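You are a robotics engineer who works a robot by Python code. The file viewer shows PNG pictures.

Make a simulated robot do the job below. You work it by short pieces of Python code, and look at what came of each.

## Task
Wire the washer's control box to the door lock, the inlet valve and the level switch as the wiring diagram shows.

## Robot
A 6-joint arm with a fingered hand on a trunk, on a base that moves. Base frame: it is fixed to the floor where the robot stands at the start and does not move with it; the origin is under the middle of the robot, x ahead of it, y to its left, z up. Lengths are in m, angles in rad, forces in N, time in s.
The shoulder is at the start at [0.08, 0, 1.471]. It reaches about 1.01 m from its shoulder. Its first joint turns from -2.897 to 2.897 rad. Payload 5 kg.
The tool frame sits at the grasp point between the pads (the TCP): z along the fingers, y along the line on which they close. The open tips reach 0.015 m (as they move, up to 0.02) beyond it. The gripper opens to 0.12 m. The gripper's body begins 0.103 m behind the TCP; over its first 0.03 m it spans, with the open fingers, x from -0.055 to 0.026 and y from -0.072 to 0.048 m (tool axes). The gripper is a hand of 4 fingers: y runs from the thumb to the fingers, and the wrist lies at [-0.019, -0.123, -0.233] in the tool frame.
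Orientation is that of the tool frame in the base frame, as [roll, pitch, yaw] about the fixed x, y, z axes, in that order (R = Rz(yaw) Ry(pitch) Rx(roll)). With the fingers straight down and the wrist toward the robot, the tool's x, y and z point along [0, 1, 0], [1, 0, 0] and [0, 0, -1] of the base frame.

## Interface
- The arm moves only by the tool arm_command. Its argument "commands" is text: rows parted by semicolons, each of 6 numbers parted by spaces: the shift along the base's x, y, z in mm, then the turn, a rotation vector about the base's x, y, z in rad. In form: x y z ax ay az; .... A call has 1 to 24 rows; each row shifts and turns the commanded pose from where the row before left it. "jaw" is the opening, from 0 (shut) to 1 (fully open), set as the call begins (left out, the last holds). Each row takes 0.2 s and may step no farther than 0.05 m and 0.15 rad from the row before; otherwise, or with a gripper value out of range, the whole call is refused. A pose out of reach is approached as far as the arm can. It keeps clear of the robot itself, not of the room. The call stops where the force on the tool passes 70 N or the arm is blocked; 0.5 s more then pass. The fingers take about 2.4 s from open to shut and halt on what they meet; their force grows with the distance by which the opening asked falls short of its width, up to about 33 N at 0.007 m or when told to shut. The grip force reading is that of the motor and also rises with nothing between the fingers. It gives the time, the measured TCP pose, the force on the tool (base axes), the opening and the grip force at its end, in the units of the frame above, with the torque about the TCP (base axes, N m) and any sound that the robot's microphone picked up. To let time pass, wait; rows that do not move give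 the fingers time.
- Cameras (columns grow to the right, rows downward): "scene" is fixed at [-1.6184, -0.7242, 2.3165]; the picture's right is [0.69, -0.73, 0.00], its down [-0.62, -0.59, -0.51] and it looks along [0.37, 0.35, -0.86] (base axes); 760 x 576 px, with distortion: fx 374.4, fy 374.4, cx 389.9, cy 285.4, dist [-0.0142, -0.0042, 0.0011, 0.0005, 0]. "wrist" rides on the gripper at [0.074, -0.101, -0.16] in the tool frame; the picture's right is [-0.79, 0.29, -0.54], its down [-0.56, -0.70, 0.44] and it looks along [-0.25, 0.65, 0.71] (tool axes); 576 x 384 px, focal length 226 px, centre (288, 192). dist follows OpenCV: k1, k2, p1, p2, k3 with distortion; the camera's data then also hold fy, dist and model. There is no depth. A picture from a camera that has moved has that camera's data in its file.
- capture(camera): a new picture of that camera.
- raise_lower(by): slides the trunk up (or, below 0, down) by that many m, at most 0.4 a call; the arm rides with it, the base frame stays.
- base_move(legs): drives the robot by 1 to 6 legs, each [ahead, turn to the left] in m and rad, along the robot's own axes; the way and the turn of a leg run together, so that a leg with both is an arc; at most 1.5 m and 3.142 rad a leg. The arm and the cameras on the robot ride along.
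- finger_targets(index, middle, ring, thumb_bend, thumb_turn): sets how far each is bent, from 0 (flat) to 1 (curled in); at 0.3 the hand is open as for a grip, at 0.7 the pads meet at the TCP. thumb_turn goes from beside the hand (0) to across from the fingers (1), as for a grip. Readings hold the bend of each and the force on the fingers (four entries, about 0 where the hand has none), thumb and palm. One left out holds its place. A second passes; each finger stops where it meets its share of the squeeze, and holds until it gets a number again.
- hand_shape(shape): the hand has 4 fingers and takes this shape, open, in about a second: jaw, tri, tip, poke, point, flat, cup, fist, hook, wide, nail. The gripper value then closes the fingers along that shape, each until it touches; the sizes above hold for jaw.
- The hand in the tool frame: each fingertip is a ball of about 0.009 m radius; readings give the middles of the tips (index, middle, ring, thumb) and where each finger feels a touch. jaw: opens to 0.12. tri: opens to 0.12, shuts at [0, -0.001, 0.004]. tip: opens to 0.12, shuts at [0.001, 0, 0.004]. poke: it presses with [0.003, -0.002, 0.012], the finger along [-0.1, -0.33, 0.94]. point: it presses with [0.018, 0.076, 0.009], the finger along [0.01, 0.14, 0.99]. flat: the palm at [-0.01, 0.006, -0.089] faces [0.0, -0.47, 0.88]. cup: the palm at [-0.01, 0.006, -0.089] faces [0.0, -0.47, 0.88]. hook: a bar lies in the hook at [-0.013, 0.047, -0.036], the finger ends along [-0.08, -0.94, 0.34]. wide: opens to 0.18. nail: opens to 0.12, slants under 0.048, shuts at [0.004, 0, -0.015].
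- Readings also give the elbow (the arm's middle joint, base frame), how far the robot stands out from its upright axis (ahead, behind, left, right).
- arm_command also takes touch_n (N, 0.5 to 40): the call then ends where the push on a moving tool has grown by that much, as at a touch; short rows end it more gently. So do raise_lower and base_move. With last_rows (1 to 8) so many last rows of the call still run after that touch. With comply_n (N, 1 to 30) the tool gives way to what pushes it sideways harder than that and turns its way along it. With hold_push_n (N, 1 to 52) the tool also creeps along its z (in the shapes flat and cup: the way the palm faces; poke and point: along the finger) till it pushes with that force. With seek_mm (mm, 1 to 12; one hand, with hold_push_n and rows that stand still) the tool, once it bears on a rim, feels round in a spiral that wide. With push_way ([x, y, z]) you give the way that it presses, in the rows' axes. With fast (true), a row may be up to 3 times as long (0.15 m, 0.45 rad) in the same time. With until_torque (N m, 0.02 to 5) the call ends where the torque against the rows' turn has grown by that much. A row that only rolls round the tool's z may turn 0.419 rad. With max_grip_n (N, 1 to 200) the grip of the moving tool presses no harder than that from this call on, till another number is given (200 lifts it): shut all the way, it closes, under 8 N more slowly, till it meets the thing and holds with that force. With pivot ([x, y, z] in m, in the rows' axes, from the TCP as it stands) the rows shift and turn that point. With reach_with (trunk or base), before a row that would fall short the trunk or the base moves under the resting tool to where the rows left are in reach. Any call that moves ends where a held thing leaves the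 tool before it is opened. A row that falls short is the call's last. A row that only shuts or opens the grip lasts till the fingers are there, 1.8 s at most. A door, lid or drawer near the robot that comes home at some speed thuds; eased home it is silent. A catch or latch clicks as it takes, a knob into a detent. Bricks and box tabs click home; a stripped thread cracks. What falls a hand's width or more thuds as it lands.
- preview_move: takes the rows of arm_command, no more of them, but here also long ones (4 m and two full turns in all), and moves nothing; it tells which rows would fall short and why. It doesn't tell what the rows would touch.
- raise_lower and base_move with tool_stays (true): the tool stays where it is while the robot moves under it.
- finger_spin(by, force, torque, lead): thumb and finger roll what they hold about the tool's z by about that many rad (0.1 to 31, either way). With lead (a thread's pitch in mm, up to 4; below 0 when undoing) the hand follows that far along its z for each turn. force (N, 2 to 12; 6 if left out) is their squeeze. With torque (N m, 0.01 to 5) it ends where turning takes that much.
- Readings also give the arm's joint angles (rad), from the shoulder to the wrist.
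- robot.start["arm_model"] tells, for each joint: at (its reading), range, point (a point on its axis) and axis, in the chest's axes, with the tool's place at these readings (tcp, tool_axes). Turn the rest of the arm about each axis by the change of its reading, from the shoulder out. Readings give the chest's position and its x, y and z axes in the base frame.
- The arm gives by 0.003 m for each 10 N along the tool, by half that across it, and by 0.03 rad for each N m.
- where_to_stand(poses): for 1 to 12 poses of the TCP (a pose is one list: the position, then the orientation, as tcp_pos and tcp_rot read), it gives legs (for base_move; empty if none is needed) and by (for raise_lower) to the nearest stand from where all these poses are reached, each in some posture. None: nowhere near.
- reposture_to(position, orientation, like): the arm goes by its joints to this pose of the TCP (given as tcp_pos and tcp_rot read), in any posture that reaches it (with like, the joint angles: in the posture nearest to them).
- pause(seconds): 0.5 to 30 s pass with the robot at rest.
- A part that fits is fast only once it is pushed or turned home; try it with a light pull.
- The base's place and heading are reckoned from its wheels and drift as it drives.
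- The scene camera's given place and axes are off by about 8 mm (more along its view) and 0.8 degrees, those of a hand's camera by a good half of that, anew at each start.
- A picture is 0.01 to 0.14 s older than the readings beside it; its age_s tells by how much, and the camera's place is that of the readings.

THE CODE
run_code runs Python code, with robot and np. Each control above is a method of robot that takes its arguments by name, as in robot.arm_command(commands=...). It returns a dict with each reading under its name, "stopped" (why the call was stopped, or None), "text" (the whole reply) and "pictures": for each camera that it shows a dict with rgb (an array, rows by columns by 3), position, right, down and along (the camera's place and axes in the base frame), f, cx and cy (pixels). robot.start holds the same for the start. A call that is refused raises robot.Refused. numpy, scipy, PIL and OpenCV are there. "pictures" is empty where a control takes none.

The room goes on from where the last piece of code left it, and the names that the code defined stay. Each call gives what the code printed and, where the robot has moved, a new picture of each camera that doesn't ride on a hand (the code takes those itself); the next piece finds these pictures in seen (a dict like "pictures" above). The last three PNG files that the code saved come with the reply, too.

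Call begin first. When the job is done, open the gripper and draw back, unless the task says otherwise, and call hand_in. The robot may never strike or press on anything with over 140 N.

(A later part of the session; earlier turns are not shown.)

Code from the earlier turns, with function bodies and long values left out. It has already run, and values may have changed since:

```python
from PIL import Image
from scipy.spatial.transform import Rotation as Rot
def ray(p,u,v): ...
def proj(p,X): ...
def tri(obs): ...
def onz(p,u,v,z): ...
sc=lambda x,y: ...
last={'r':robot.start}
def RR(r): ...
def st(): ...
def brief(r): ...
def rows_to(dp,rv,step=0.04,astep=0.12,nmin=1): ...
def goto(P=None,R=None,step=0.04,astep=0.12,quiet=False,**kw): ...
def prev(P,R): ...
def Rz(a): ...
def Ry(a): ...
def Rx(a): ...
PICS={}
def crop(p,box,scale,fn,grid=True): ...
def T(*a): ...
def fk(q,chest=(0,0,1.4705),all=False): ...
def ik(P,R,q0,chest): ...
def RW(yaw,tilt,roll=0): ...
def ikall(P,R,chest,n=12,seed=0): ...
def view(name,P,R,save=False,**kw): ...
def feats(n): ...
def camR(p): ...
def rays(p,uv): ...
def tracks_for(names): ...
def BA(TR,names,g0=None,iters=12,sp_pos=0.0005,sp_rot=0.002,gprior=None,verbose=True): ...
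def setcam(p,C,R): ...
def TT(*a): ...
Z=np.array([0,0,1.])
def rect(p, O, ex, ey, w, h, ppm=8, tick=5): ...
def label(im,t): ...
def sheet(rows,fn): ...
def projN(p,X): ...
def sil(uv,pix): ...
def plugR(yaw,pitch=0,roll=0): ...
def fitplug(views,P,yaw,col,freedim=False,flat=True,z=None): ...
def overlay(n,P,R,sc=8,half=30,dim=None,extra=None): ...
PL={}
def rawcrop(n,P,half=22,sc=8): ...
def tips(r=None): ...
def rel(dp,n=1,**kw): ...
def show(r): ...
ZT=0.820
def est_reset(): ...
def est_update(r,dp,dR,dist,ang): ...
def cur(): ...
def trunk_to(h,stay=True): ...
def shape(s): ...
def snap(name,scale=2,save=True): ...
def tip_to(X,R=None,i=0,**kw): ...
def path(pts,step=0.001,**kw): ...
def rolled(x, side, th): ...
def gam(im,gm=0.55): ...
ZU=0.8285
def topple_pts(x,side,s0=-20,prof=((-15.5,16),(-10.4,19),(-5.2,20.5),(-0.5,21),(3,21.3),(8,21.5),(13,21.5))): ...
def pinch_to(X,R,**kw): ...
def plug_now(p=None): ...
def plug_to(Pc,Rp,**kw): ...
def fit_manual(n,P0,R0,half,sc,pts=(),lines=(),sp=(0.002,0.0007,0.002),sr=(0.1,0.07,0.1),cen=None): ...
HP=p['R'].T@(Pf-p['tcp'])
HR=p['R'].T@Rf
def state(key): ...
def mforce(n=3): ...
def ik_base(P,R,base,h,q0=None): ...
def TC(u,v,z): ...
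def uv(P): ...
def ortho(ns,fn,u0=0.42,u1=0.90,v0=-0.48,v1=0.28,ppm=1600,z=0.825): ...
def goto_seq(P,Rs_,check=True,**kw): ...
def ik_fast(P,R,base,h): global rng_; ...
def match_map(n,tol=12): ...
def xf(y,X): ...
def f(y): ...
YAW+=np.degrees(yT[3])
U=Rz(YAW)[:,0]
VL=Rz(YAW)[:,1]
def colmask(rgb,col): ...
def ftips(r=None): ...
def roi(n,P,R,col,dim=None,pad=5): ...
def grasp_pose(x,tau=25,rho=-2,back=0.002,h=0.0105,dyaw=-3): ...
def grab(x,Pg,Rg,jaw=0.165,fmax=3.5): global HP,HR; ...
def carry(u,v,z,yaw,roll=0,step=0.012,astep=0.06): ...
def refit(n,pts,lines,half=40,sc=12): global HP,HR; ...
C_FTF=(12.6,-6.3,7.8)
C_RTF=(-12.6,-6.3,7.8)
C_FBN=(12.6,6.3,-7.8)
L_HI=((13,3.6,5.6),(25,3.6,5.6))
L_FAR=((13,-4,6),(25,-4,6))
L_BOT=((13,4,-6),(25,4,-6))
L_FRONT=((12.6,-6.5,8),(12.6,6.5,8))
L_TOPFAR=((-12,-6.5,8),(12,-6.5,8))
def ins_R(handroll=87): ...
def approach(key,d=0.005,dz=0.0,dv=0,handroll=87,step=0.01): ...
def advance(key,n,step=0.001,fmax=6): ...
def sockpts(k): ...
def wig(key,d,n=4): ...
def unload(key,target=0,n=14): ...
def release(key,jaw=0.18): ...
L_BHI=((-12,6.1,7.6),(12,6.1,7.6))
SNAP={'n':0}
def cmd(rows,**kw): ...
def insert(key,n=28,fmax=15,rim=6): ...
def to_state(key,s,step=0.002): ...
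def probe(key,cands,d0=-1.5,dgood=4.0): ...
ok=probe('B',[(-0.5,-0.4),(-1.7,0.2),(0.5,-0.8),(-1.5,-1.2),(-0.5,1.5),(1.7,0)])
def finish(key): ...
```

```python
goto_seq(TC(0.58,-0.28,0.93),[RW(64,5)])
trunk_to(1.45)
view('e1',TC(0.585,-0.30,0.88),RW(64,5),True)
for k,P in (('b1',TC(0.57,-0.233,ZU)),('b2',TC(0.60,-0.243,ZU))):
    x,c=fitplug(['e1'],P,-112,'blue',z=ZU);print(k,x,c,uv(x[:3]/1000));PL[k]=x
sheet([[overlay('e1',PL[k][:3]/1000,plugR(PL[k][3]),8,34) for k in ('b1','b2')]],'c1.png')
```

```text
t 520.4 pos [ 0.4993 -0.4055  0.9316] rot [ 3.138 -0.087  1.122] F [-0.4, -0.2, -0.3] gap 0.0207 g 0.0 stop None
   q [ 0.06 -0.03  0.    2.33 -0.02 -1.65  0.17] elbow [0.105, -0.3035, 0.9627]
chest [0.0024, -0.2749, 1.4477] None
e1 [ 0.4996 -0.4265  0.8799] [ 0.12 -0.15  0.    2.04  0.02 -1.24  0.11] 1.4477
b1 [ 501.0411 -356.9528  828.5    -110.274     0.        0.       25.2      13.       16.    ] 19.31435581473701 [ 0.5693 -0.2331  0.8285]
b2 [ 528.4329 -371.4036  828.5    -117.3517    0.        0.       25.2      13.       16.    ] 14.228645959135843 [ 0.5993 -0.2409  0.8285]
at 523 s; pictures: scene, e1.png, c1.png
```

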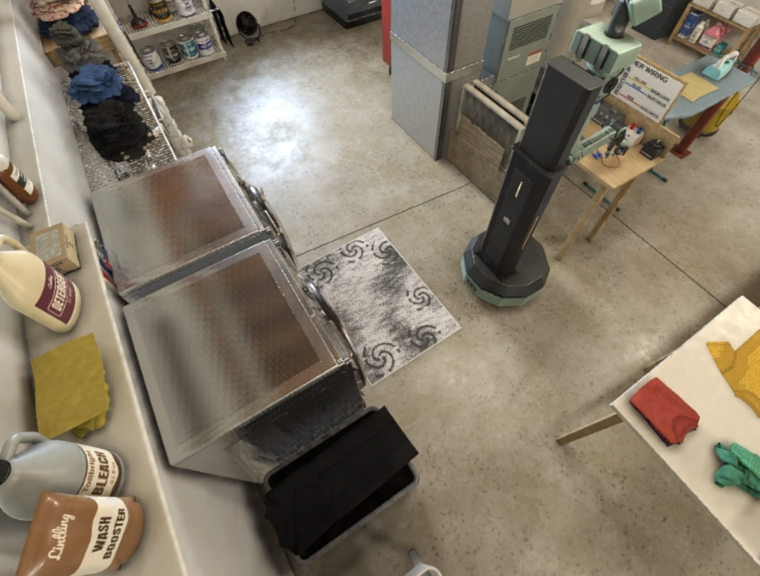

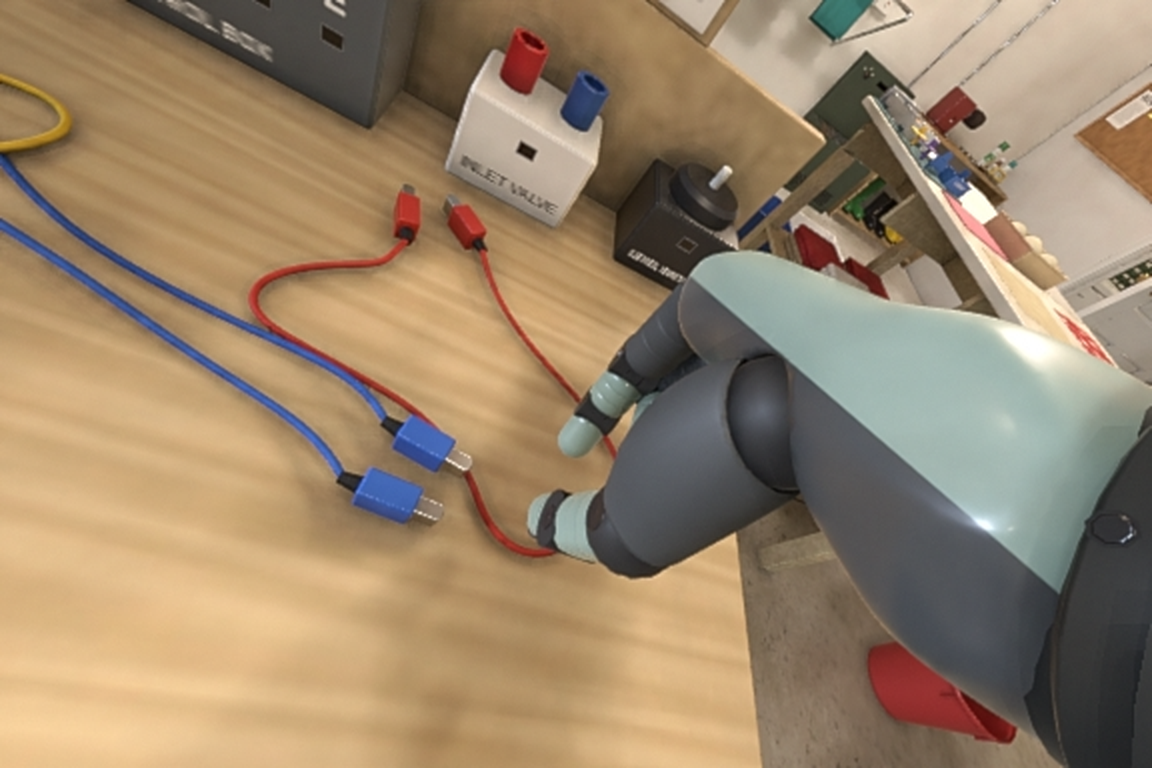

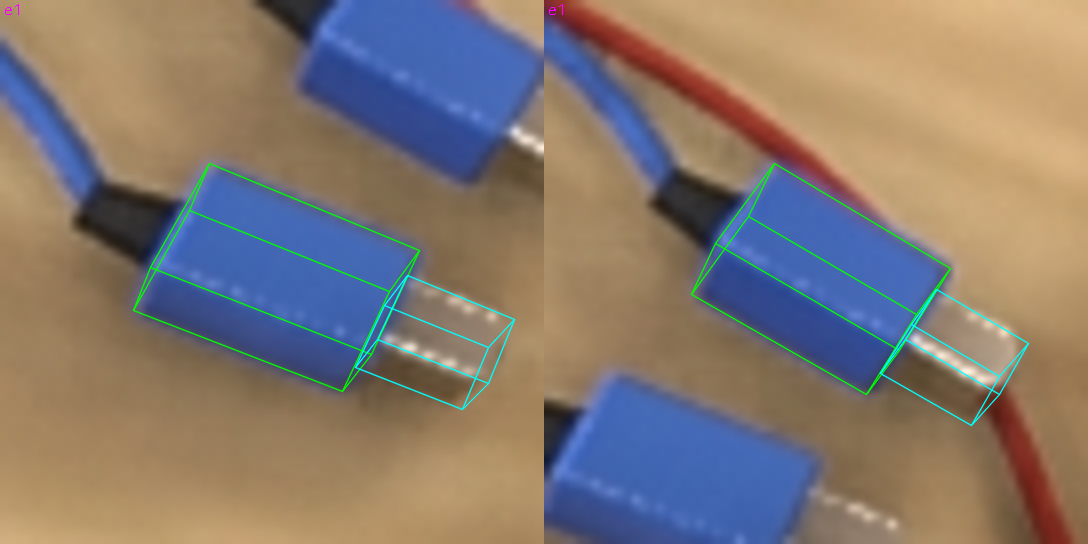

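```python
def grab_simple(x,rev=True,tau=5,back=-0.003,side=0.0,jaw=0.165,h=0.0125):
    global HP,HR
    xr=x.copy()
    if rev: xr[3]+=180
    Pg,Rg=grasp_pose(xr,tau=tau,rho=0,back=back,h=h);Pg=Pg+Rg[:,1]*side
    cmd(['0 0 0 0 0 0']*2,jaw=jaw)
    if goto_seq(Pg+[0,0,0.025],[Rg]) is None: return
    goto(Pg+[0,0,0.012],Rg,step=0.005,quiet=True);snap('g0',save=False)
    for i in range(6):
        r=rel([0,0,-0.002]);print((tips()[[0,3],2]-ZT).round(4),r['finger forces'])
        if sum(r['finger forces'])>1.5: break
    snap('g1',save=False)
    r=cmd(['0 0 0 0 0 0']*3,jaw=0,max_grip_n=200);r=st();print(r['finger_gap'],r['finger forces']);snap('g2',save=False)
    r=rel([0,0,0.012],4);r=st();print(r['finger_gap'],r['finger forces']);snap('g3',save=False)
    p=PICS['g2'];HP=p['R'].T@(x[:3]/1000-p['tcp']);HR=p['R'].T@plugR(x[3]);HP[1]=ftips()[:,1].mean();print('HP',HP)
    sheet([[overlay('g1',x[:3]/1000,plugR(x[3]),6,38),overlay('g2',x[:3]/1000,plugR(x[3]),6,38),overlay('g3',*plug_now(PICS['g3']),6,38)]],'c1.png')
grab_simple(PL['b1'],side=-0.002,jaw=0.15)
```

```text
t 525.3 pos [ 0.5015 -0.3552  0.862 ] rot [ 3.137 -0.086  1.165] F [0.3, 0.2, -0.2] gap 0.0189 g 0.1 stop None
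   q [-0.09 -0.2   0.    2.03 -0.09 -1.18  0.28] elbow [0.0392, -0.2879, 1.042]
[0.0237 0.0252] [0.0, 0.0, 0.0, 0.1, 0.1, 0.0]
[0.0203 0.0218] [0.1, 0.0, 0.1, 0.1, 0.0, 0.0]
[0.0181 0.0196] [0.1, 0.0, 0.1, 0.0, 0.1, 0.0]
[0.016  0.0174] [0.1, 0.0, 0.1, 0.1, 0.0, 0.0]
[0.0139 0.0153] [1.1, 0.0, 0.0, 0.1, 0.0, 0.1]
[0.0143 0.0154] [3.6, 0.1, 0.0, 0.0, 0.0, 0.0]
0.0054 [33.5, 0.1, 0.1, 0.1, 33.5, 0.0]
0.0055 [33.6, 0.0, 0.1, 0.0, 33.5, 0.0]
HP [-0.0018 -0.0005  0.008 ]
at 533 s; pictures: scene, c1.png
```

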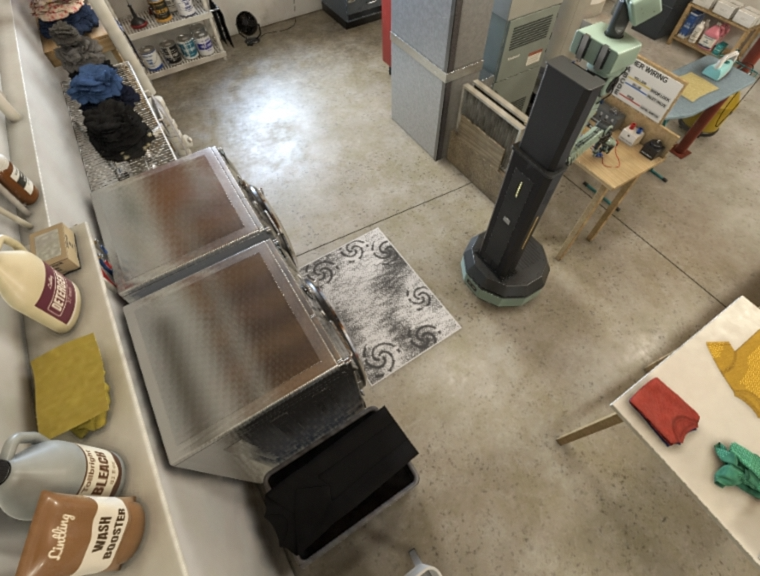

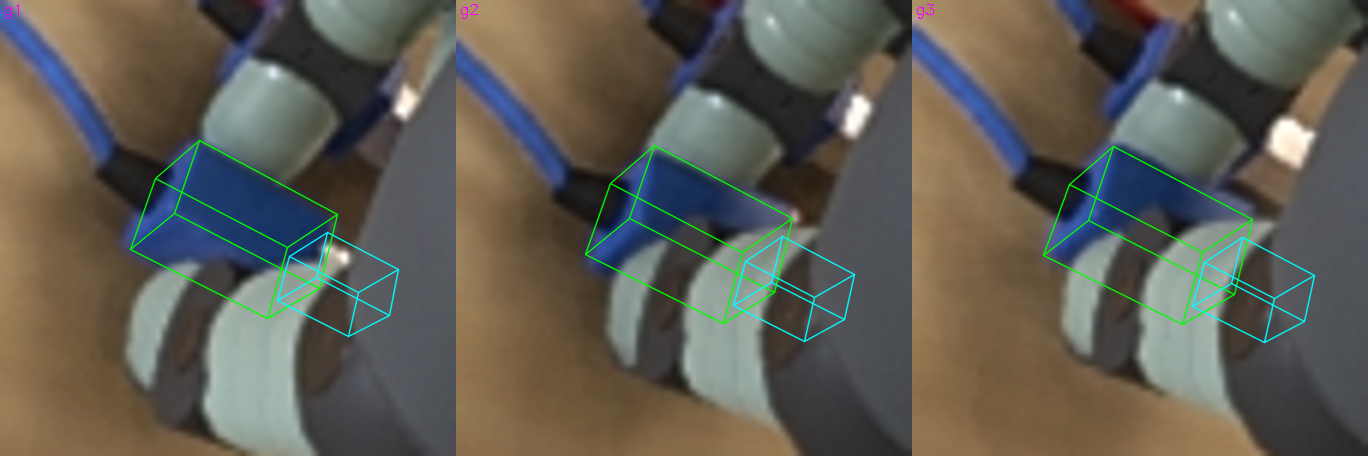

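```python
def setdown(jaw=0.18,up=0.05):
    dz=plug_now()[0][2]-ZU-0.002
    rel([0,0,-dz],max(1,int(dz/0.004)))
    for i in range(4):
        rel([0,0,-0.001]);F=mforce(2)
        if F[2]>1: break
    print('down',plug_now()[0][2],F)
    cmd(['0 0 0 0 0 0']*3,jaw=jaw);rel([0,0,0.012],4);rel([0,0,up-0.012],3);st()
carry(0.535,-0.20,0.84,-70)
carry(0.53,-0.15,0.838,-20)
setdown()
snap('e2')
view('e3',TC(0.60,-0.29,0.885),RW(64,5),True)
```

```text
t 535.5 pos [ 0.4765 -0.316   0.8488] rot [ 3.141 -0.089  1.641] F [0.5, -0.3, -0.6] gap 0.0055 g 33.3 stop None
   q [-0.   -0.23  0.    2.02  0.28 -1.2  -0.3 ] elbow [0.0254, -0.2827, 1.0428]
t 538.9 pos [ 0.4796 -0.2655  0.8457] rot [-3.139 -0.089  2.511] F [0.7, -0.7, -0.1] gap 0.0058 g 33.3 stop None
   q [ 0.01 -0.02  0.    1.81  0.62 -1.59 -1.08] elbow [0.1103, -0.3035, 1.0399]
down 0.8273293160172648 [0.2034 0.1402 2.41  ]
e3 [ 0.5172 -0.4201  0.8845] [ 0.08 -0.11  0.    2.02 -0.   -1.26  0.15] 1.4471
at 550 s; pictures: scene, e2.png, e3.png
```

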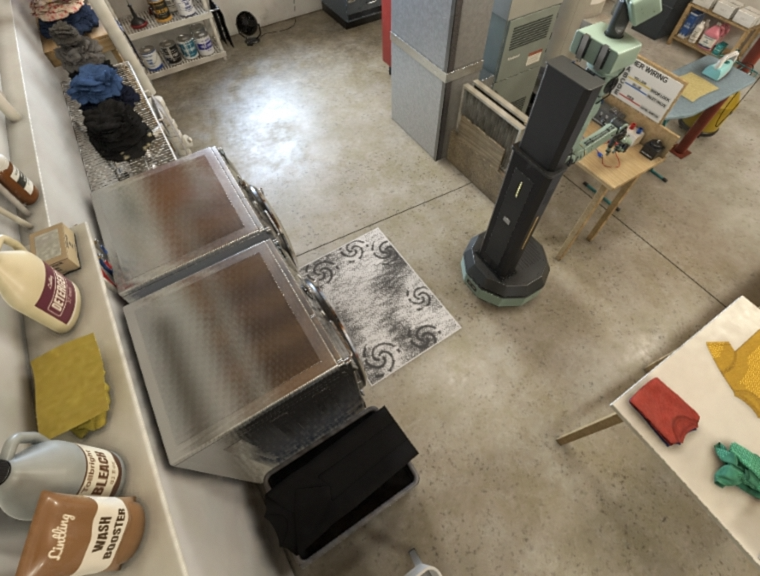

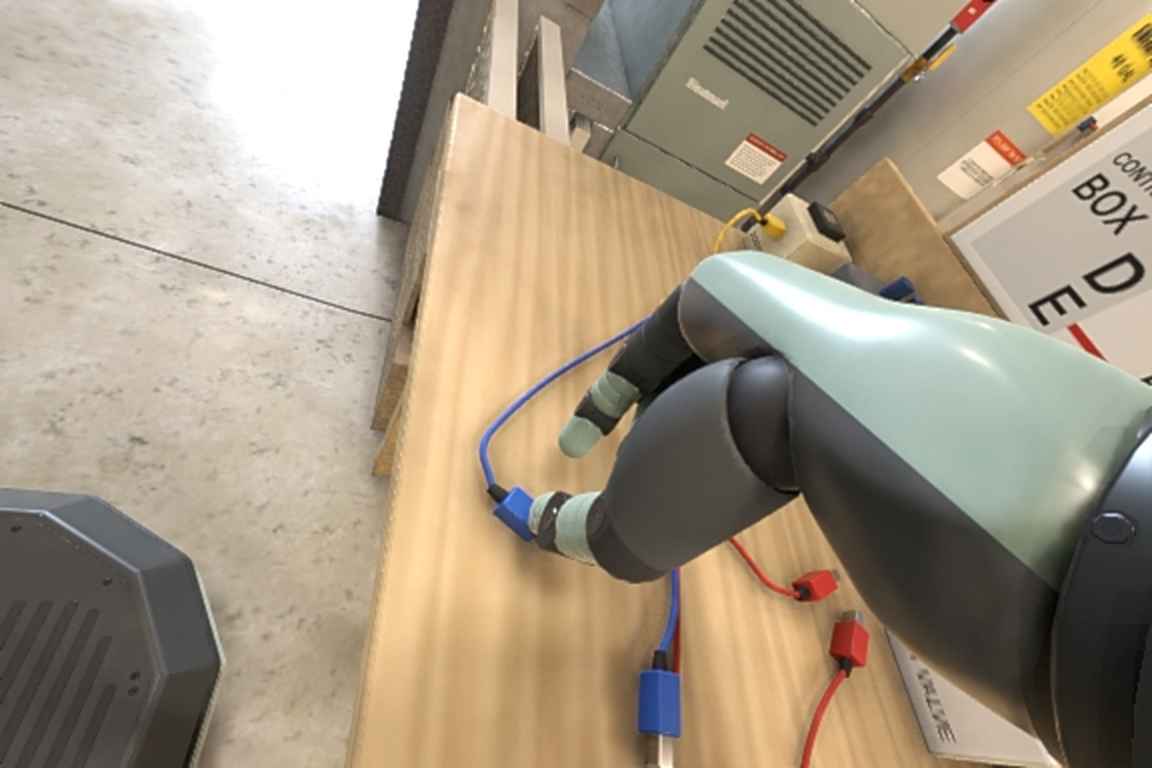

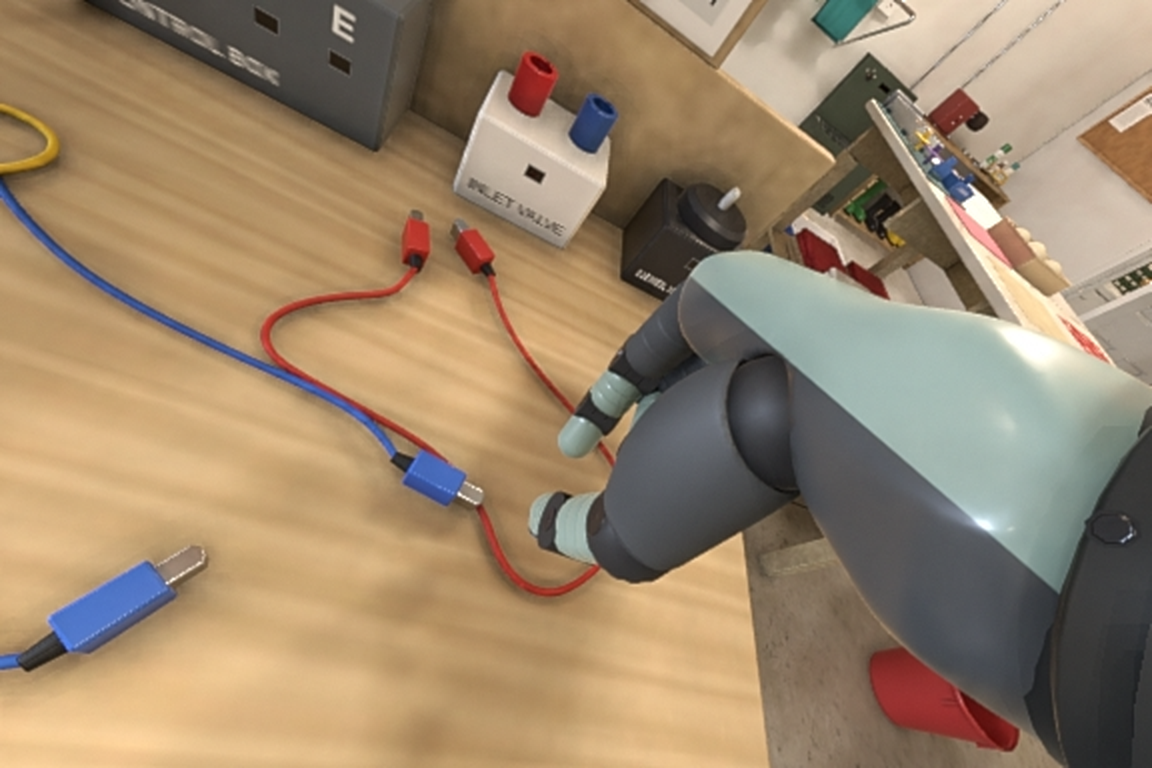

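```python
x,c=fitplug(['e3'],PL['b2'][:3]/1000,-117,'blue',z=ZU);print(x,c);PL['b2']=x
grab_simple(x,back=-0.002,jaw=0.165)
```

```text
[ 530.3206 -370.995   828.5    -116.3252    0.        0.       25.2      13.       16.    ] 15.95485936731675
t 552.2 pos [ 0.5318 -0.3712  0.8622] rot [-3.141 -0.083  1.062] F [0.2, -0.5, 0.1] gap 0.0211 g 0.2 stop None
   q [-0.09 -0.12  0.    1.96 -0.16 -1.21  0.39] elbow [0.0722, -0.2952, 1.0378]
[0.0223 0.0238] [0.1, 0.0, 0.0, 0.0, 0.0, 0.1]
[0.0205 0.022 ] [0.0, 0.0, 0.0, 0.0, 0.1, 0.0]
[0.0186 0.0201] [0.0, 0.0, 0.0, 0.0, 0.0, 0.0]
[0.0168 0.0183] [0.0, 0.1, 0.0, 0.1, 0.0, 0.1]
[0.0131 0.0145] [0.0, 0.0, 0.0, 0.0, 0.0, 0.0]
[0.0106 0.012 ] [0.0, 0.0, 0.0, 0.0, 0.0, 0.0]
0.0082 [30.5, 0.0, 0.0, 0.2, 30.8, 0.1]
0.0079 [30.5, 0.0, 0.1, 0.0, 30.5, 0.0]
HP [-0.0018  0.0004  0.0077]
at 560 s; pictures: scene, c1.png
```

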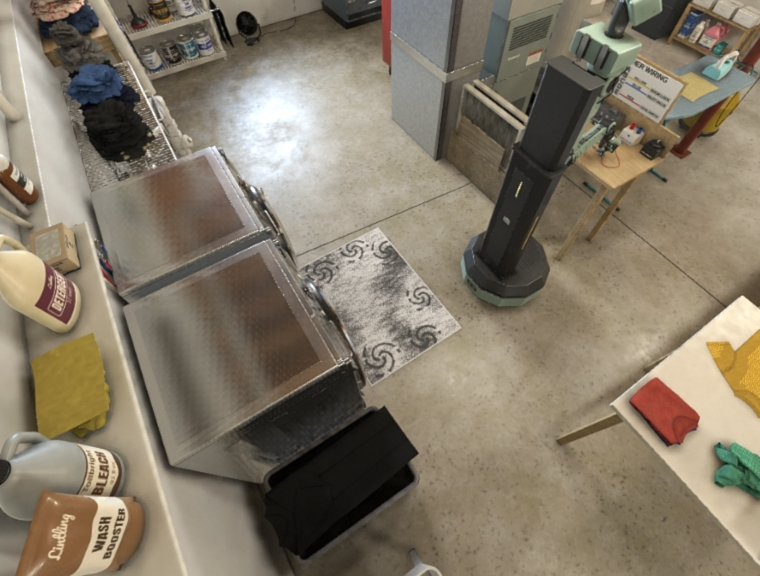

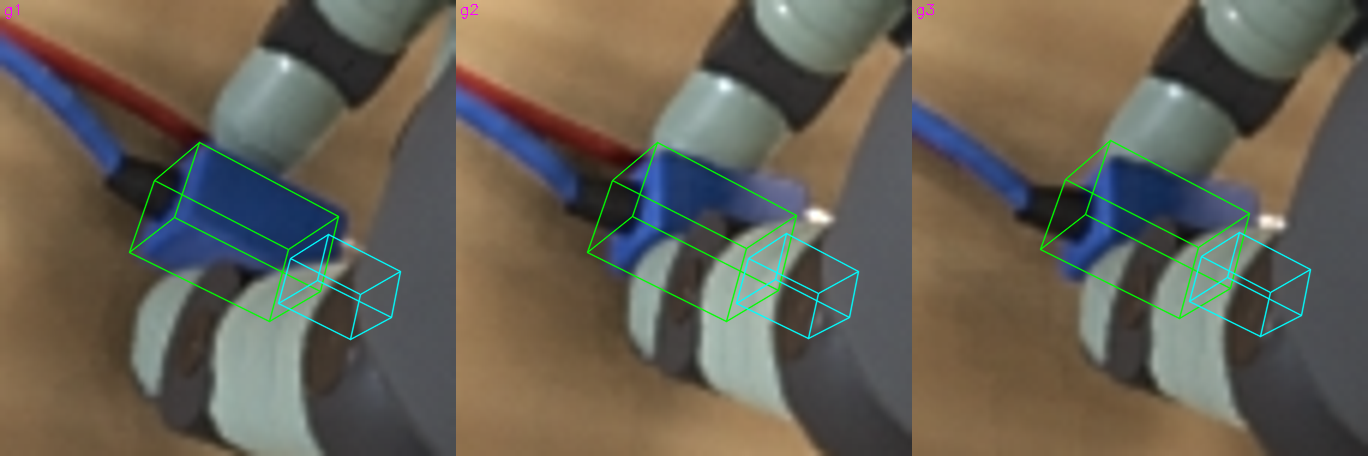

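```python
carry(0.595,-0.19,0.848,-85);snap('c2')
carry(0.61,-0.13,0.846,-55)
carry(0.625,-0.095,0.84,-28)
setdown()
view('o2',TC(0.58,-0.17,0.96),RW(60,8))
view('o3',TC(0.66,-0.08,0.96),RW(65,5))
view('o1',TC(0.62,-0.34,0.96),RW(45,5))
ortho(['o1','o2','o3'],'c1.png')
```

```text
t 561.7 pos [ 0.5359 -0.3197  0.8557] rot [ 3.138 -0.087  1.373] F [-0.7, 0.2, 0.0] gap 0.0079 g 33.0 stop None
   q [-0.13 -0.12  0.    1.94  0.02 -1.17  0.11] elbow [0.0741, -0.2944, 1.039]
t 563.8 pos [ 0.5623 -0.2651  0.8536] rot [-3.139 -0.094  1.893] F [0.6, 0.5, 0.1] gap 0.0078 g 32.7 stop None
   q [-0.12  0.01  0.    1.8   0.35 -1.26 -0.43] elbow [0.1208, -0.2995, 1.0442]
t 565.8 pos [ 0.5871 -0.234   0.8473] rot [ 3.14  -0.093  2.369] F [0.0, -0.6, -0.1] gap 0.0078 g 33.1 stop None
   q [-0.12  0.18  0.    1.57  0.56 -1.42 -0.88] elbow [0.1913, -0.3094, 1.0533]
down 0.8272968084492943 [-0.1662 -0.2547  1.09  ]
o2 [ 0.5264 -0.3001  0.9608] [-0.28 -0.08  0.    2.22 -0.23 -1.51  0.55] 1.4471
o3 [ 0.6232 -0.228   0.9607] [-0.44  0.18  0.    1.92 -0.3  -1.52  0.58] 1.4477
o1 [ 0.5276 -0.4736  0.959 ] [ 0.1   0.02  0.    2.12 -0.2  -1.52  0.42] 1.4477
at 582 s; pictures: scene, c2.png, c1.png
```

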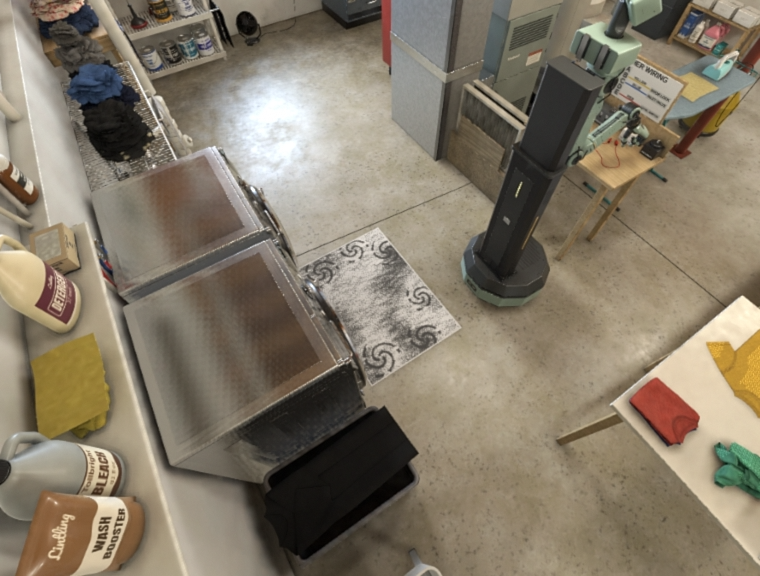

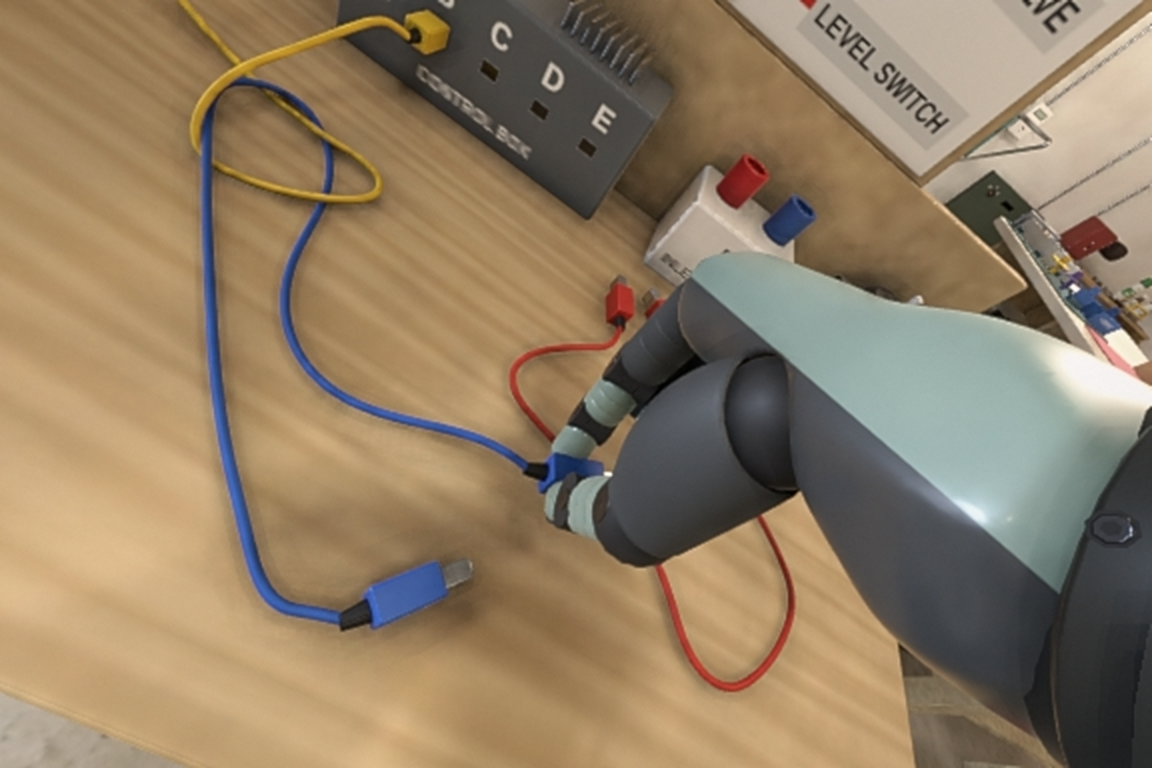

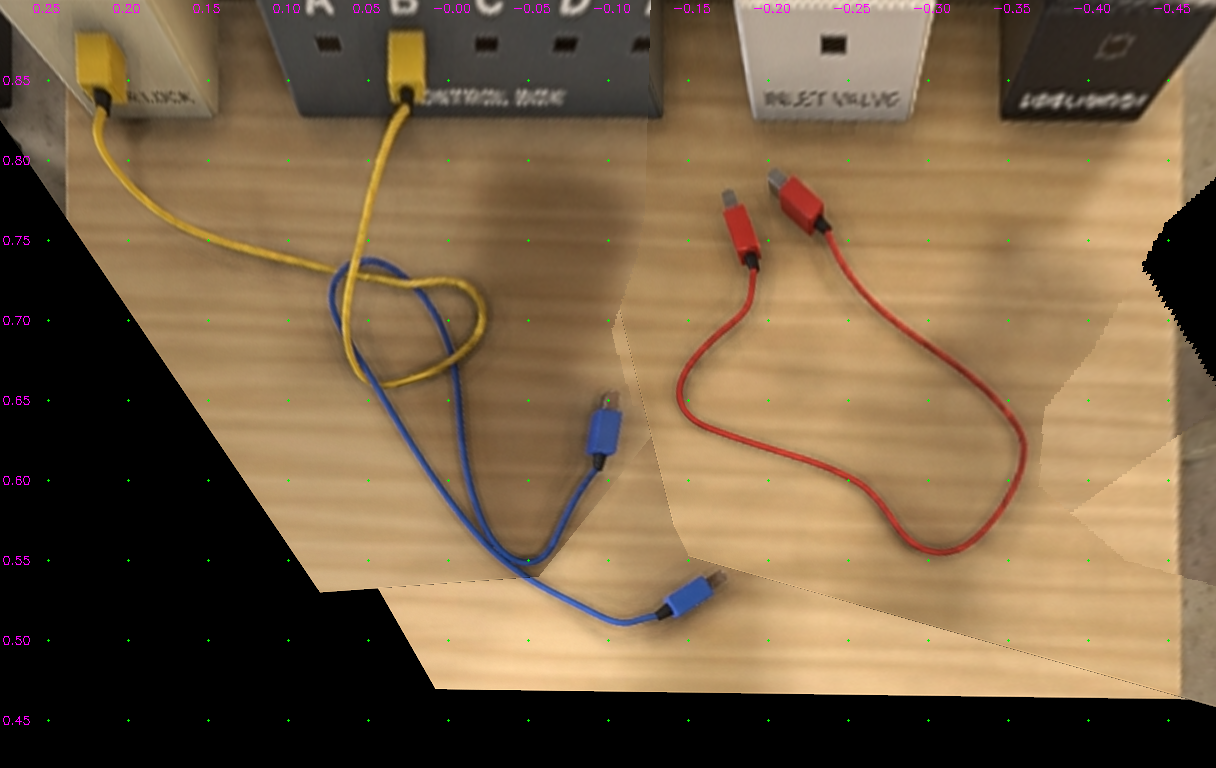

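```python
def pick(k,col,views,P,yaw,via=(),tau=25):
    x,c=fitplug(views,P,yaw,col,z=ZU);print(x[:4],c,uv(x[:3]/1000))
    Pg,Rg=grasp_pose(x,tau=tau);cmd(['0 0 0 0 0 0'],jaw=0.18)
    t=prev(Pg,Rg)
    if goto_seq(Pg+[0,0,0.035],list(via)+[Rg]) is None: return
    st();snap('ga',save=False)
    goto(Pg+[0,0,0.013],Rg,step=0.008,quiet=True);st();snap('g0',save=False)
    x2,c=fitplug(['g0'],x[:3]/1000,x[3],col,z=ZU);print(x2[:4],c)
    x2[3]=(x2[3]+x[3])/2;PL[k]=x2
    sheet([[overlay(n,x2[:3]/1000,plugR(x2[3]),6,34) for n in (views[0],'ga','g0')]],'c1.png')
    return x2
x=pick('b2','blue',['o2','o3'],TC(0.63,-0.097,ZU),YAW-10,via=[RW(10,15)])
```

```text
[ 590.1373 -237.1953  828.5     -23.0979] 8.940753330915607 [ 0.6287 -0.0961  0.8285]
t 585.8 pos [ 0.5857 -0.2353  0.8671] rot [ 3.104 -0.439 -0.443] F [-0.1, -0.3, 0.5] gap 0.022 g 0.1 stop None
   q [-0.71  0.34  0.    1.32 -0.77 -1.93  2.45] elbow [0.2348, -0.2192, 1.0765]
[ 589.2349 -236.1127  828.5     -23.3063] 40.789725384745935
at 588 s; pictures: scene, c1.png
```

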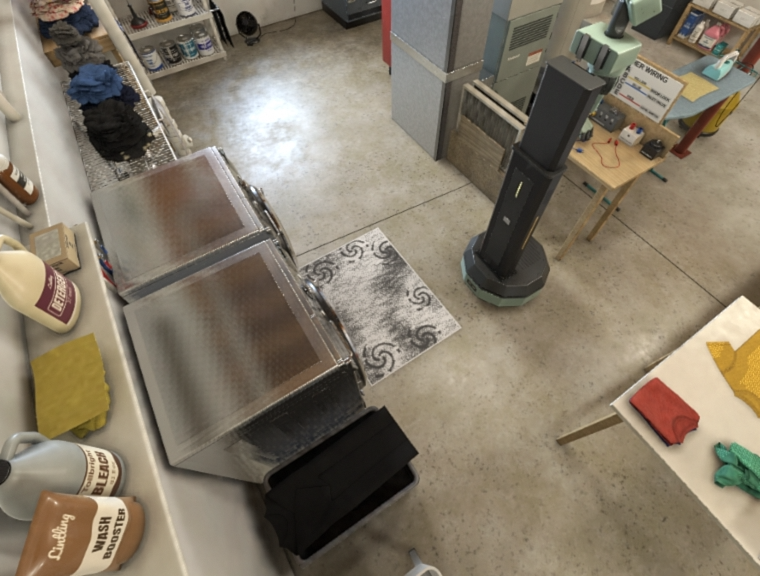

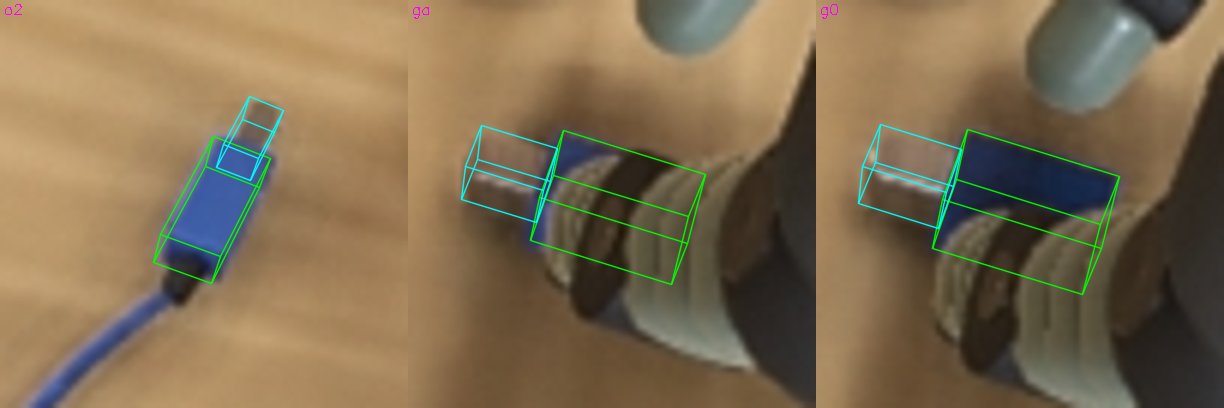

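```python
Pg,Rg=grasp_pose(x)
grab(x,Pg,Rg,jaw=None,fmax=4)
Image.fromarray(gam(overlay('g3',*plug_now(PICS['g3']),12,40),0.7)).save('c2.png')
```

```text
[0.0159 0.0145] [-0.2 -0.5 -0.1] [0.0, 0.0, 0.1, 0.0, 0.1, 0.0]
[0.0152 0.0138] [0.1 0.1 0.8] [0.0, 0.1, 0.0, 0.1, 0.8, 0.0]
[0.0149 0.0137] [0.2 0.  2.5] [0.0, 0.0, 0.0, 0.0, 2.8, 0.0]
[0.0132 0.0124] [0.3 0.3 3.8] [0.1, 0.1, 0.1, 0.0, 4.1, 0.0]
t 595.7 pos [ 0.5842 -0.2343  0.8359] rot [ 3.102 -0.437 -0.44 ] F [0.4, 1.0, 3.6] gap 0.0072 g 32.8 stop None
   ff [31.6, 0.1, 0.0, 0.0, 33.9, 0.0] tips [[0.5822, -0.2465, 0.8327], [0.5935, -0.2232, 0.8328]] {'mean force': [0.73, 0.91, 3.17], 'touch': [[0.002, 0.0067, 0.0046], None, None, [0.0011, -0.008, 0.0035]]}
[[0.0017, 0.0117, 0.0048], [0.002, -0.0142, 0.0038]]
t 597.9 pos [ 0.5856 -0.2355  0.8476] rot [ 3.098 -0.436 -0.439] F [-0.6, -0.2, -0.2] gap 0.0084 g 14.9 stop None
   ff [14.2, 0.0, 0.0, 0.0, 14.2, 0.0] tips [[0.5836, -0.2477, 0.8444], [0.594, -0.2231, 0.8447]] {'mean force': [0.21, 0.05, -0.02], 'touch': [[0.0021, 0.0073, 0.0038], None, None, [0.0007, -0.0072, 0.0039]]}
[[0.0017, 0.0117, 0.0048], [0.0009, -0.015, 0.003]]
HP [ 0.0006 -0.001   0.0083]
at 598 s; pictures: scene, c1.png, c2.png
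```

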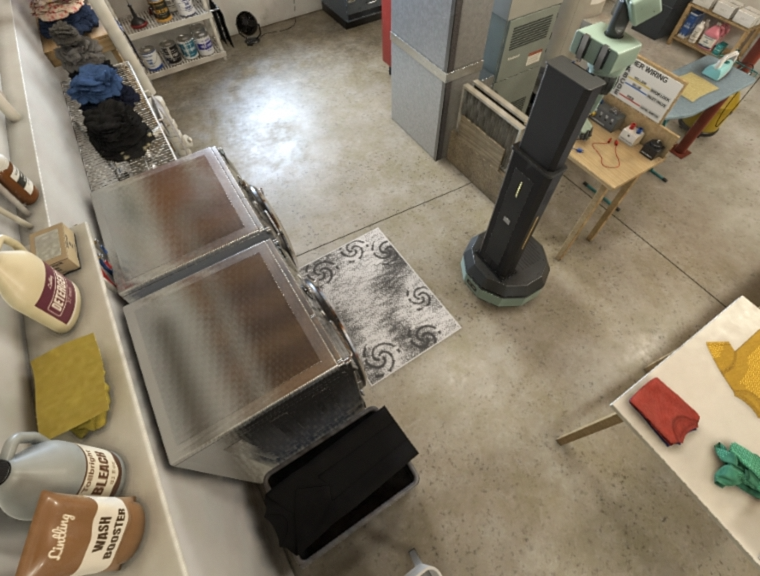

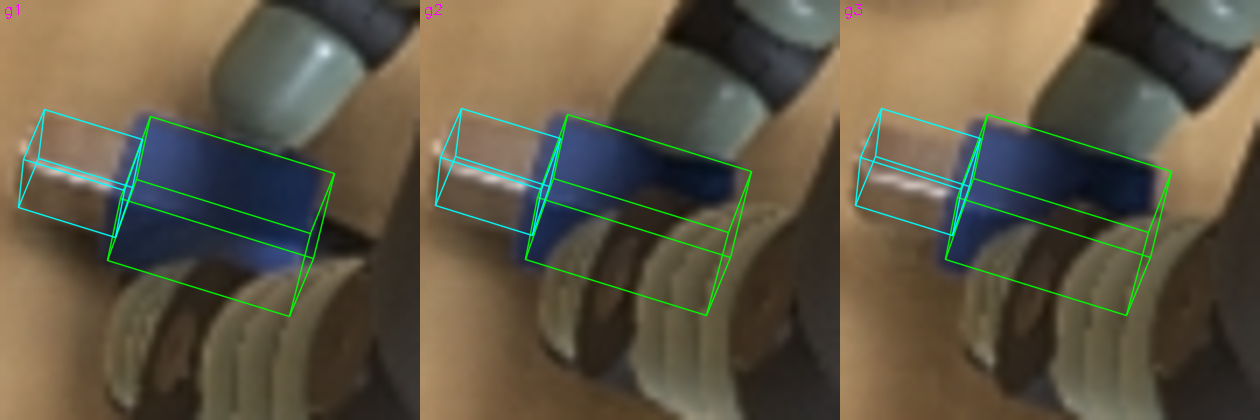

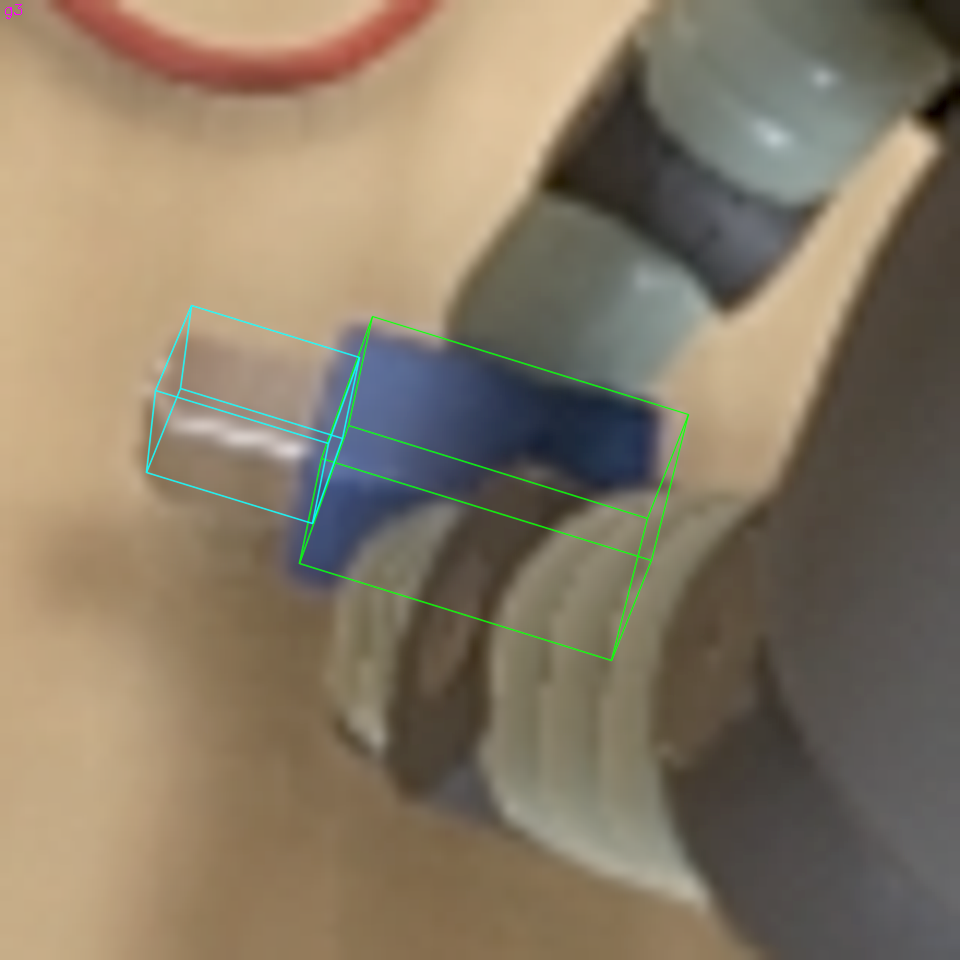

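```python
im=refit('g3',[(C_FTF,(345,326)),(C_RTF,(675,408)),(C_FBN,(287,578))],[(*L_HI,(178,424)),(*L_HI,(295,452)),(*L_FAR,(190,335)),(*L_FAR,(320,368)),(*L_BOT,(165,497)),(*L_BHI,(340,484)),(*L_TOPFAR,(440,347)),(*L_TOPFAR,(650,402)),(*L_FRONT,(325,385))])
Image.fromarray(gam(im,.7)).save('c3.png')
carry(0.66,-0.08,0.88,-5,25)
trunk_to(1.37)
carry(0.70,-0.05,0.895,0,60)
carry(0.745,-0.025,0.895,0,88);snap('c2');print(mforce())
def lower_to(key,dv=-0.0006):
    approach(key,0.03,0.014,dv);approach(key,0.006,0.008,dv,step=0.006)
    for i in range(4):
        rel([0,0,-0.0019]);F=mforce(2);print(state(key).round(1),F.round(1),last['r']['finger forces'])
        if F[2]>2: break
    snap('h0',save=False)
    Image.fromarray(gam(overlay('h0',*plug_now(),12,40,extra=sockpts(key)),0.7)).save('c1.png')
lower_to('C')
```

```text
d [1.   0.26 0.51] [-2.2  1.8  2.8] res [0.  0.7 1.2 0.2 0.5 1.  0.1 0.2 0.6 0.8 0.9 0.4 0.5 0.2 0.7]
HP [ 0.0017 -0.0019  0.0082] hand rel plug (roll,-tilt,yaw) [  0.4 -26.6  -5.8]
t 599.9 pos [ 0.6191 -0.2316  0.8855] rot [-2.672 -0.376 -0.612] F [0.4, -0.5, 1.4] gap 0.0081 g 14.6 stop None
   q [-0.54  0.23  0.    1.64 -0.41 -1.76  2.41] elbow [0.2052, -0.2575, 1.0589]
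chest [0.0027, -0.2765, 1.3758] None
t 604.3 pos [ 0.6622 -0.2109  0.8964] rot [-2.076 -0.145 -0.684] F [0.8, -0.7, -1.5] gap 0.0081 g 14.6 stop None
   q [-0.25  0.24  0.    1.82  0.23 -1.67  2.3 ] elbow [0.2122, -0.2945, 0.9927]
t 606.9 pos [ 0.7117 -0.2012  0.8927] rot [-1.642  0.079 -0.697] F [0.4, -0.4, 0.4] gap 0.0075 g 14.9 stop None
   q [-0.1   0.28  0.    1.52  0.75 -1.38  2.17] elbow [0.2307, -0.3164, 0.9934]
[ 0.01    0.3516 -0.16  ]
t 608.6 pos [ 0.7385 -0.2029  0.8832] rot [-1.658  0.074 -0.701] F [1.2, -0.5, -0.1] gap 0.0075 g 14.7 stop None
   q [-0.11  0.34  0.    1.41  0.74 -1.34  2.14] elbow [0.2533, -0.3199, 1.0038]
t 609.9 pos [ 0.7619 -0.2075  0.8772] rot [-1.668  0.066 -0.704] F [-0.9, 0.0, -0.5] gap 0.0075 g 15.3 stop None
   q [-0.11  0.4   0.    1.3   0.74 -1.3   2.11] elbow [0.2731, -0.3241, 1.0191]
[-6.1 -0.5  6.8] [-0.1 -0.2  0. ] [14.2, 0.1, 0.1, 0.0, 13.8, 0.1]
[-5.9 -0.6  5.6] [-0.2 -0.1  0.1] [14.2, 0.0, 0.0, 0.0, 13.9, 0.0]
[-6.  -1.1  3.3] [-0.2  0.1  0. ] [14.1, 0.1, 0.0, 0.0, 13.9, 0.0]
[-5.8 -1.   1.1] [-0.5  0.  -0.6] [14.1, 0.0, 0.0, 0.0, 13.9, 0.0]
at 614 s; pictures: scene, c3.png, c2.png, c1.png
```

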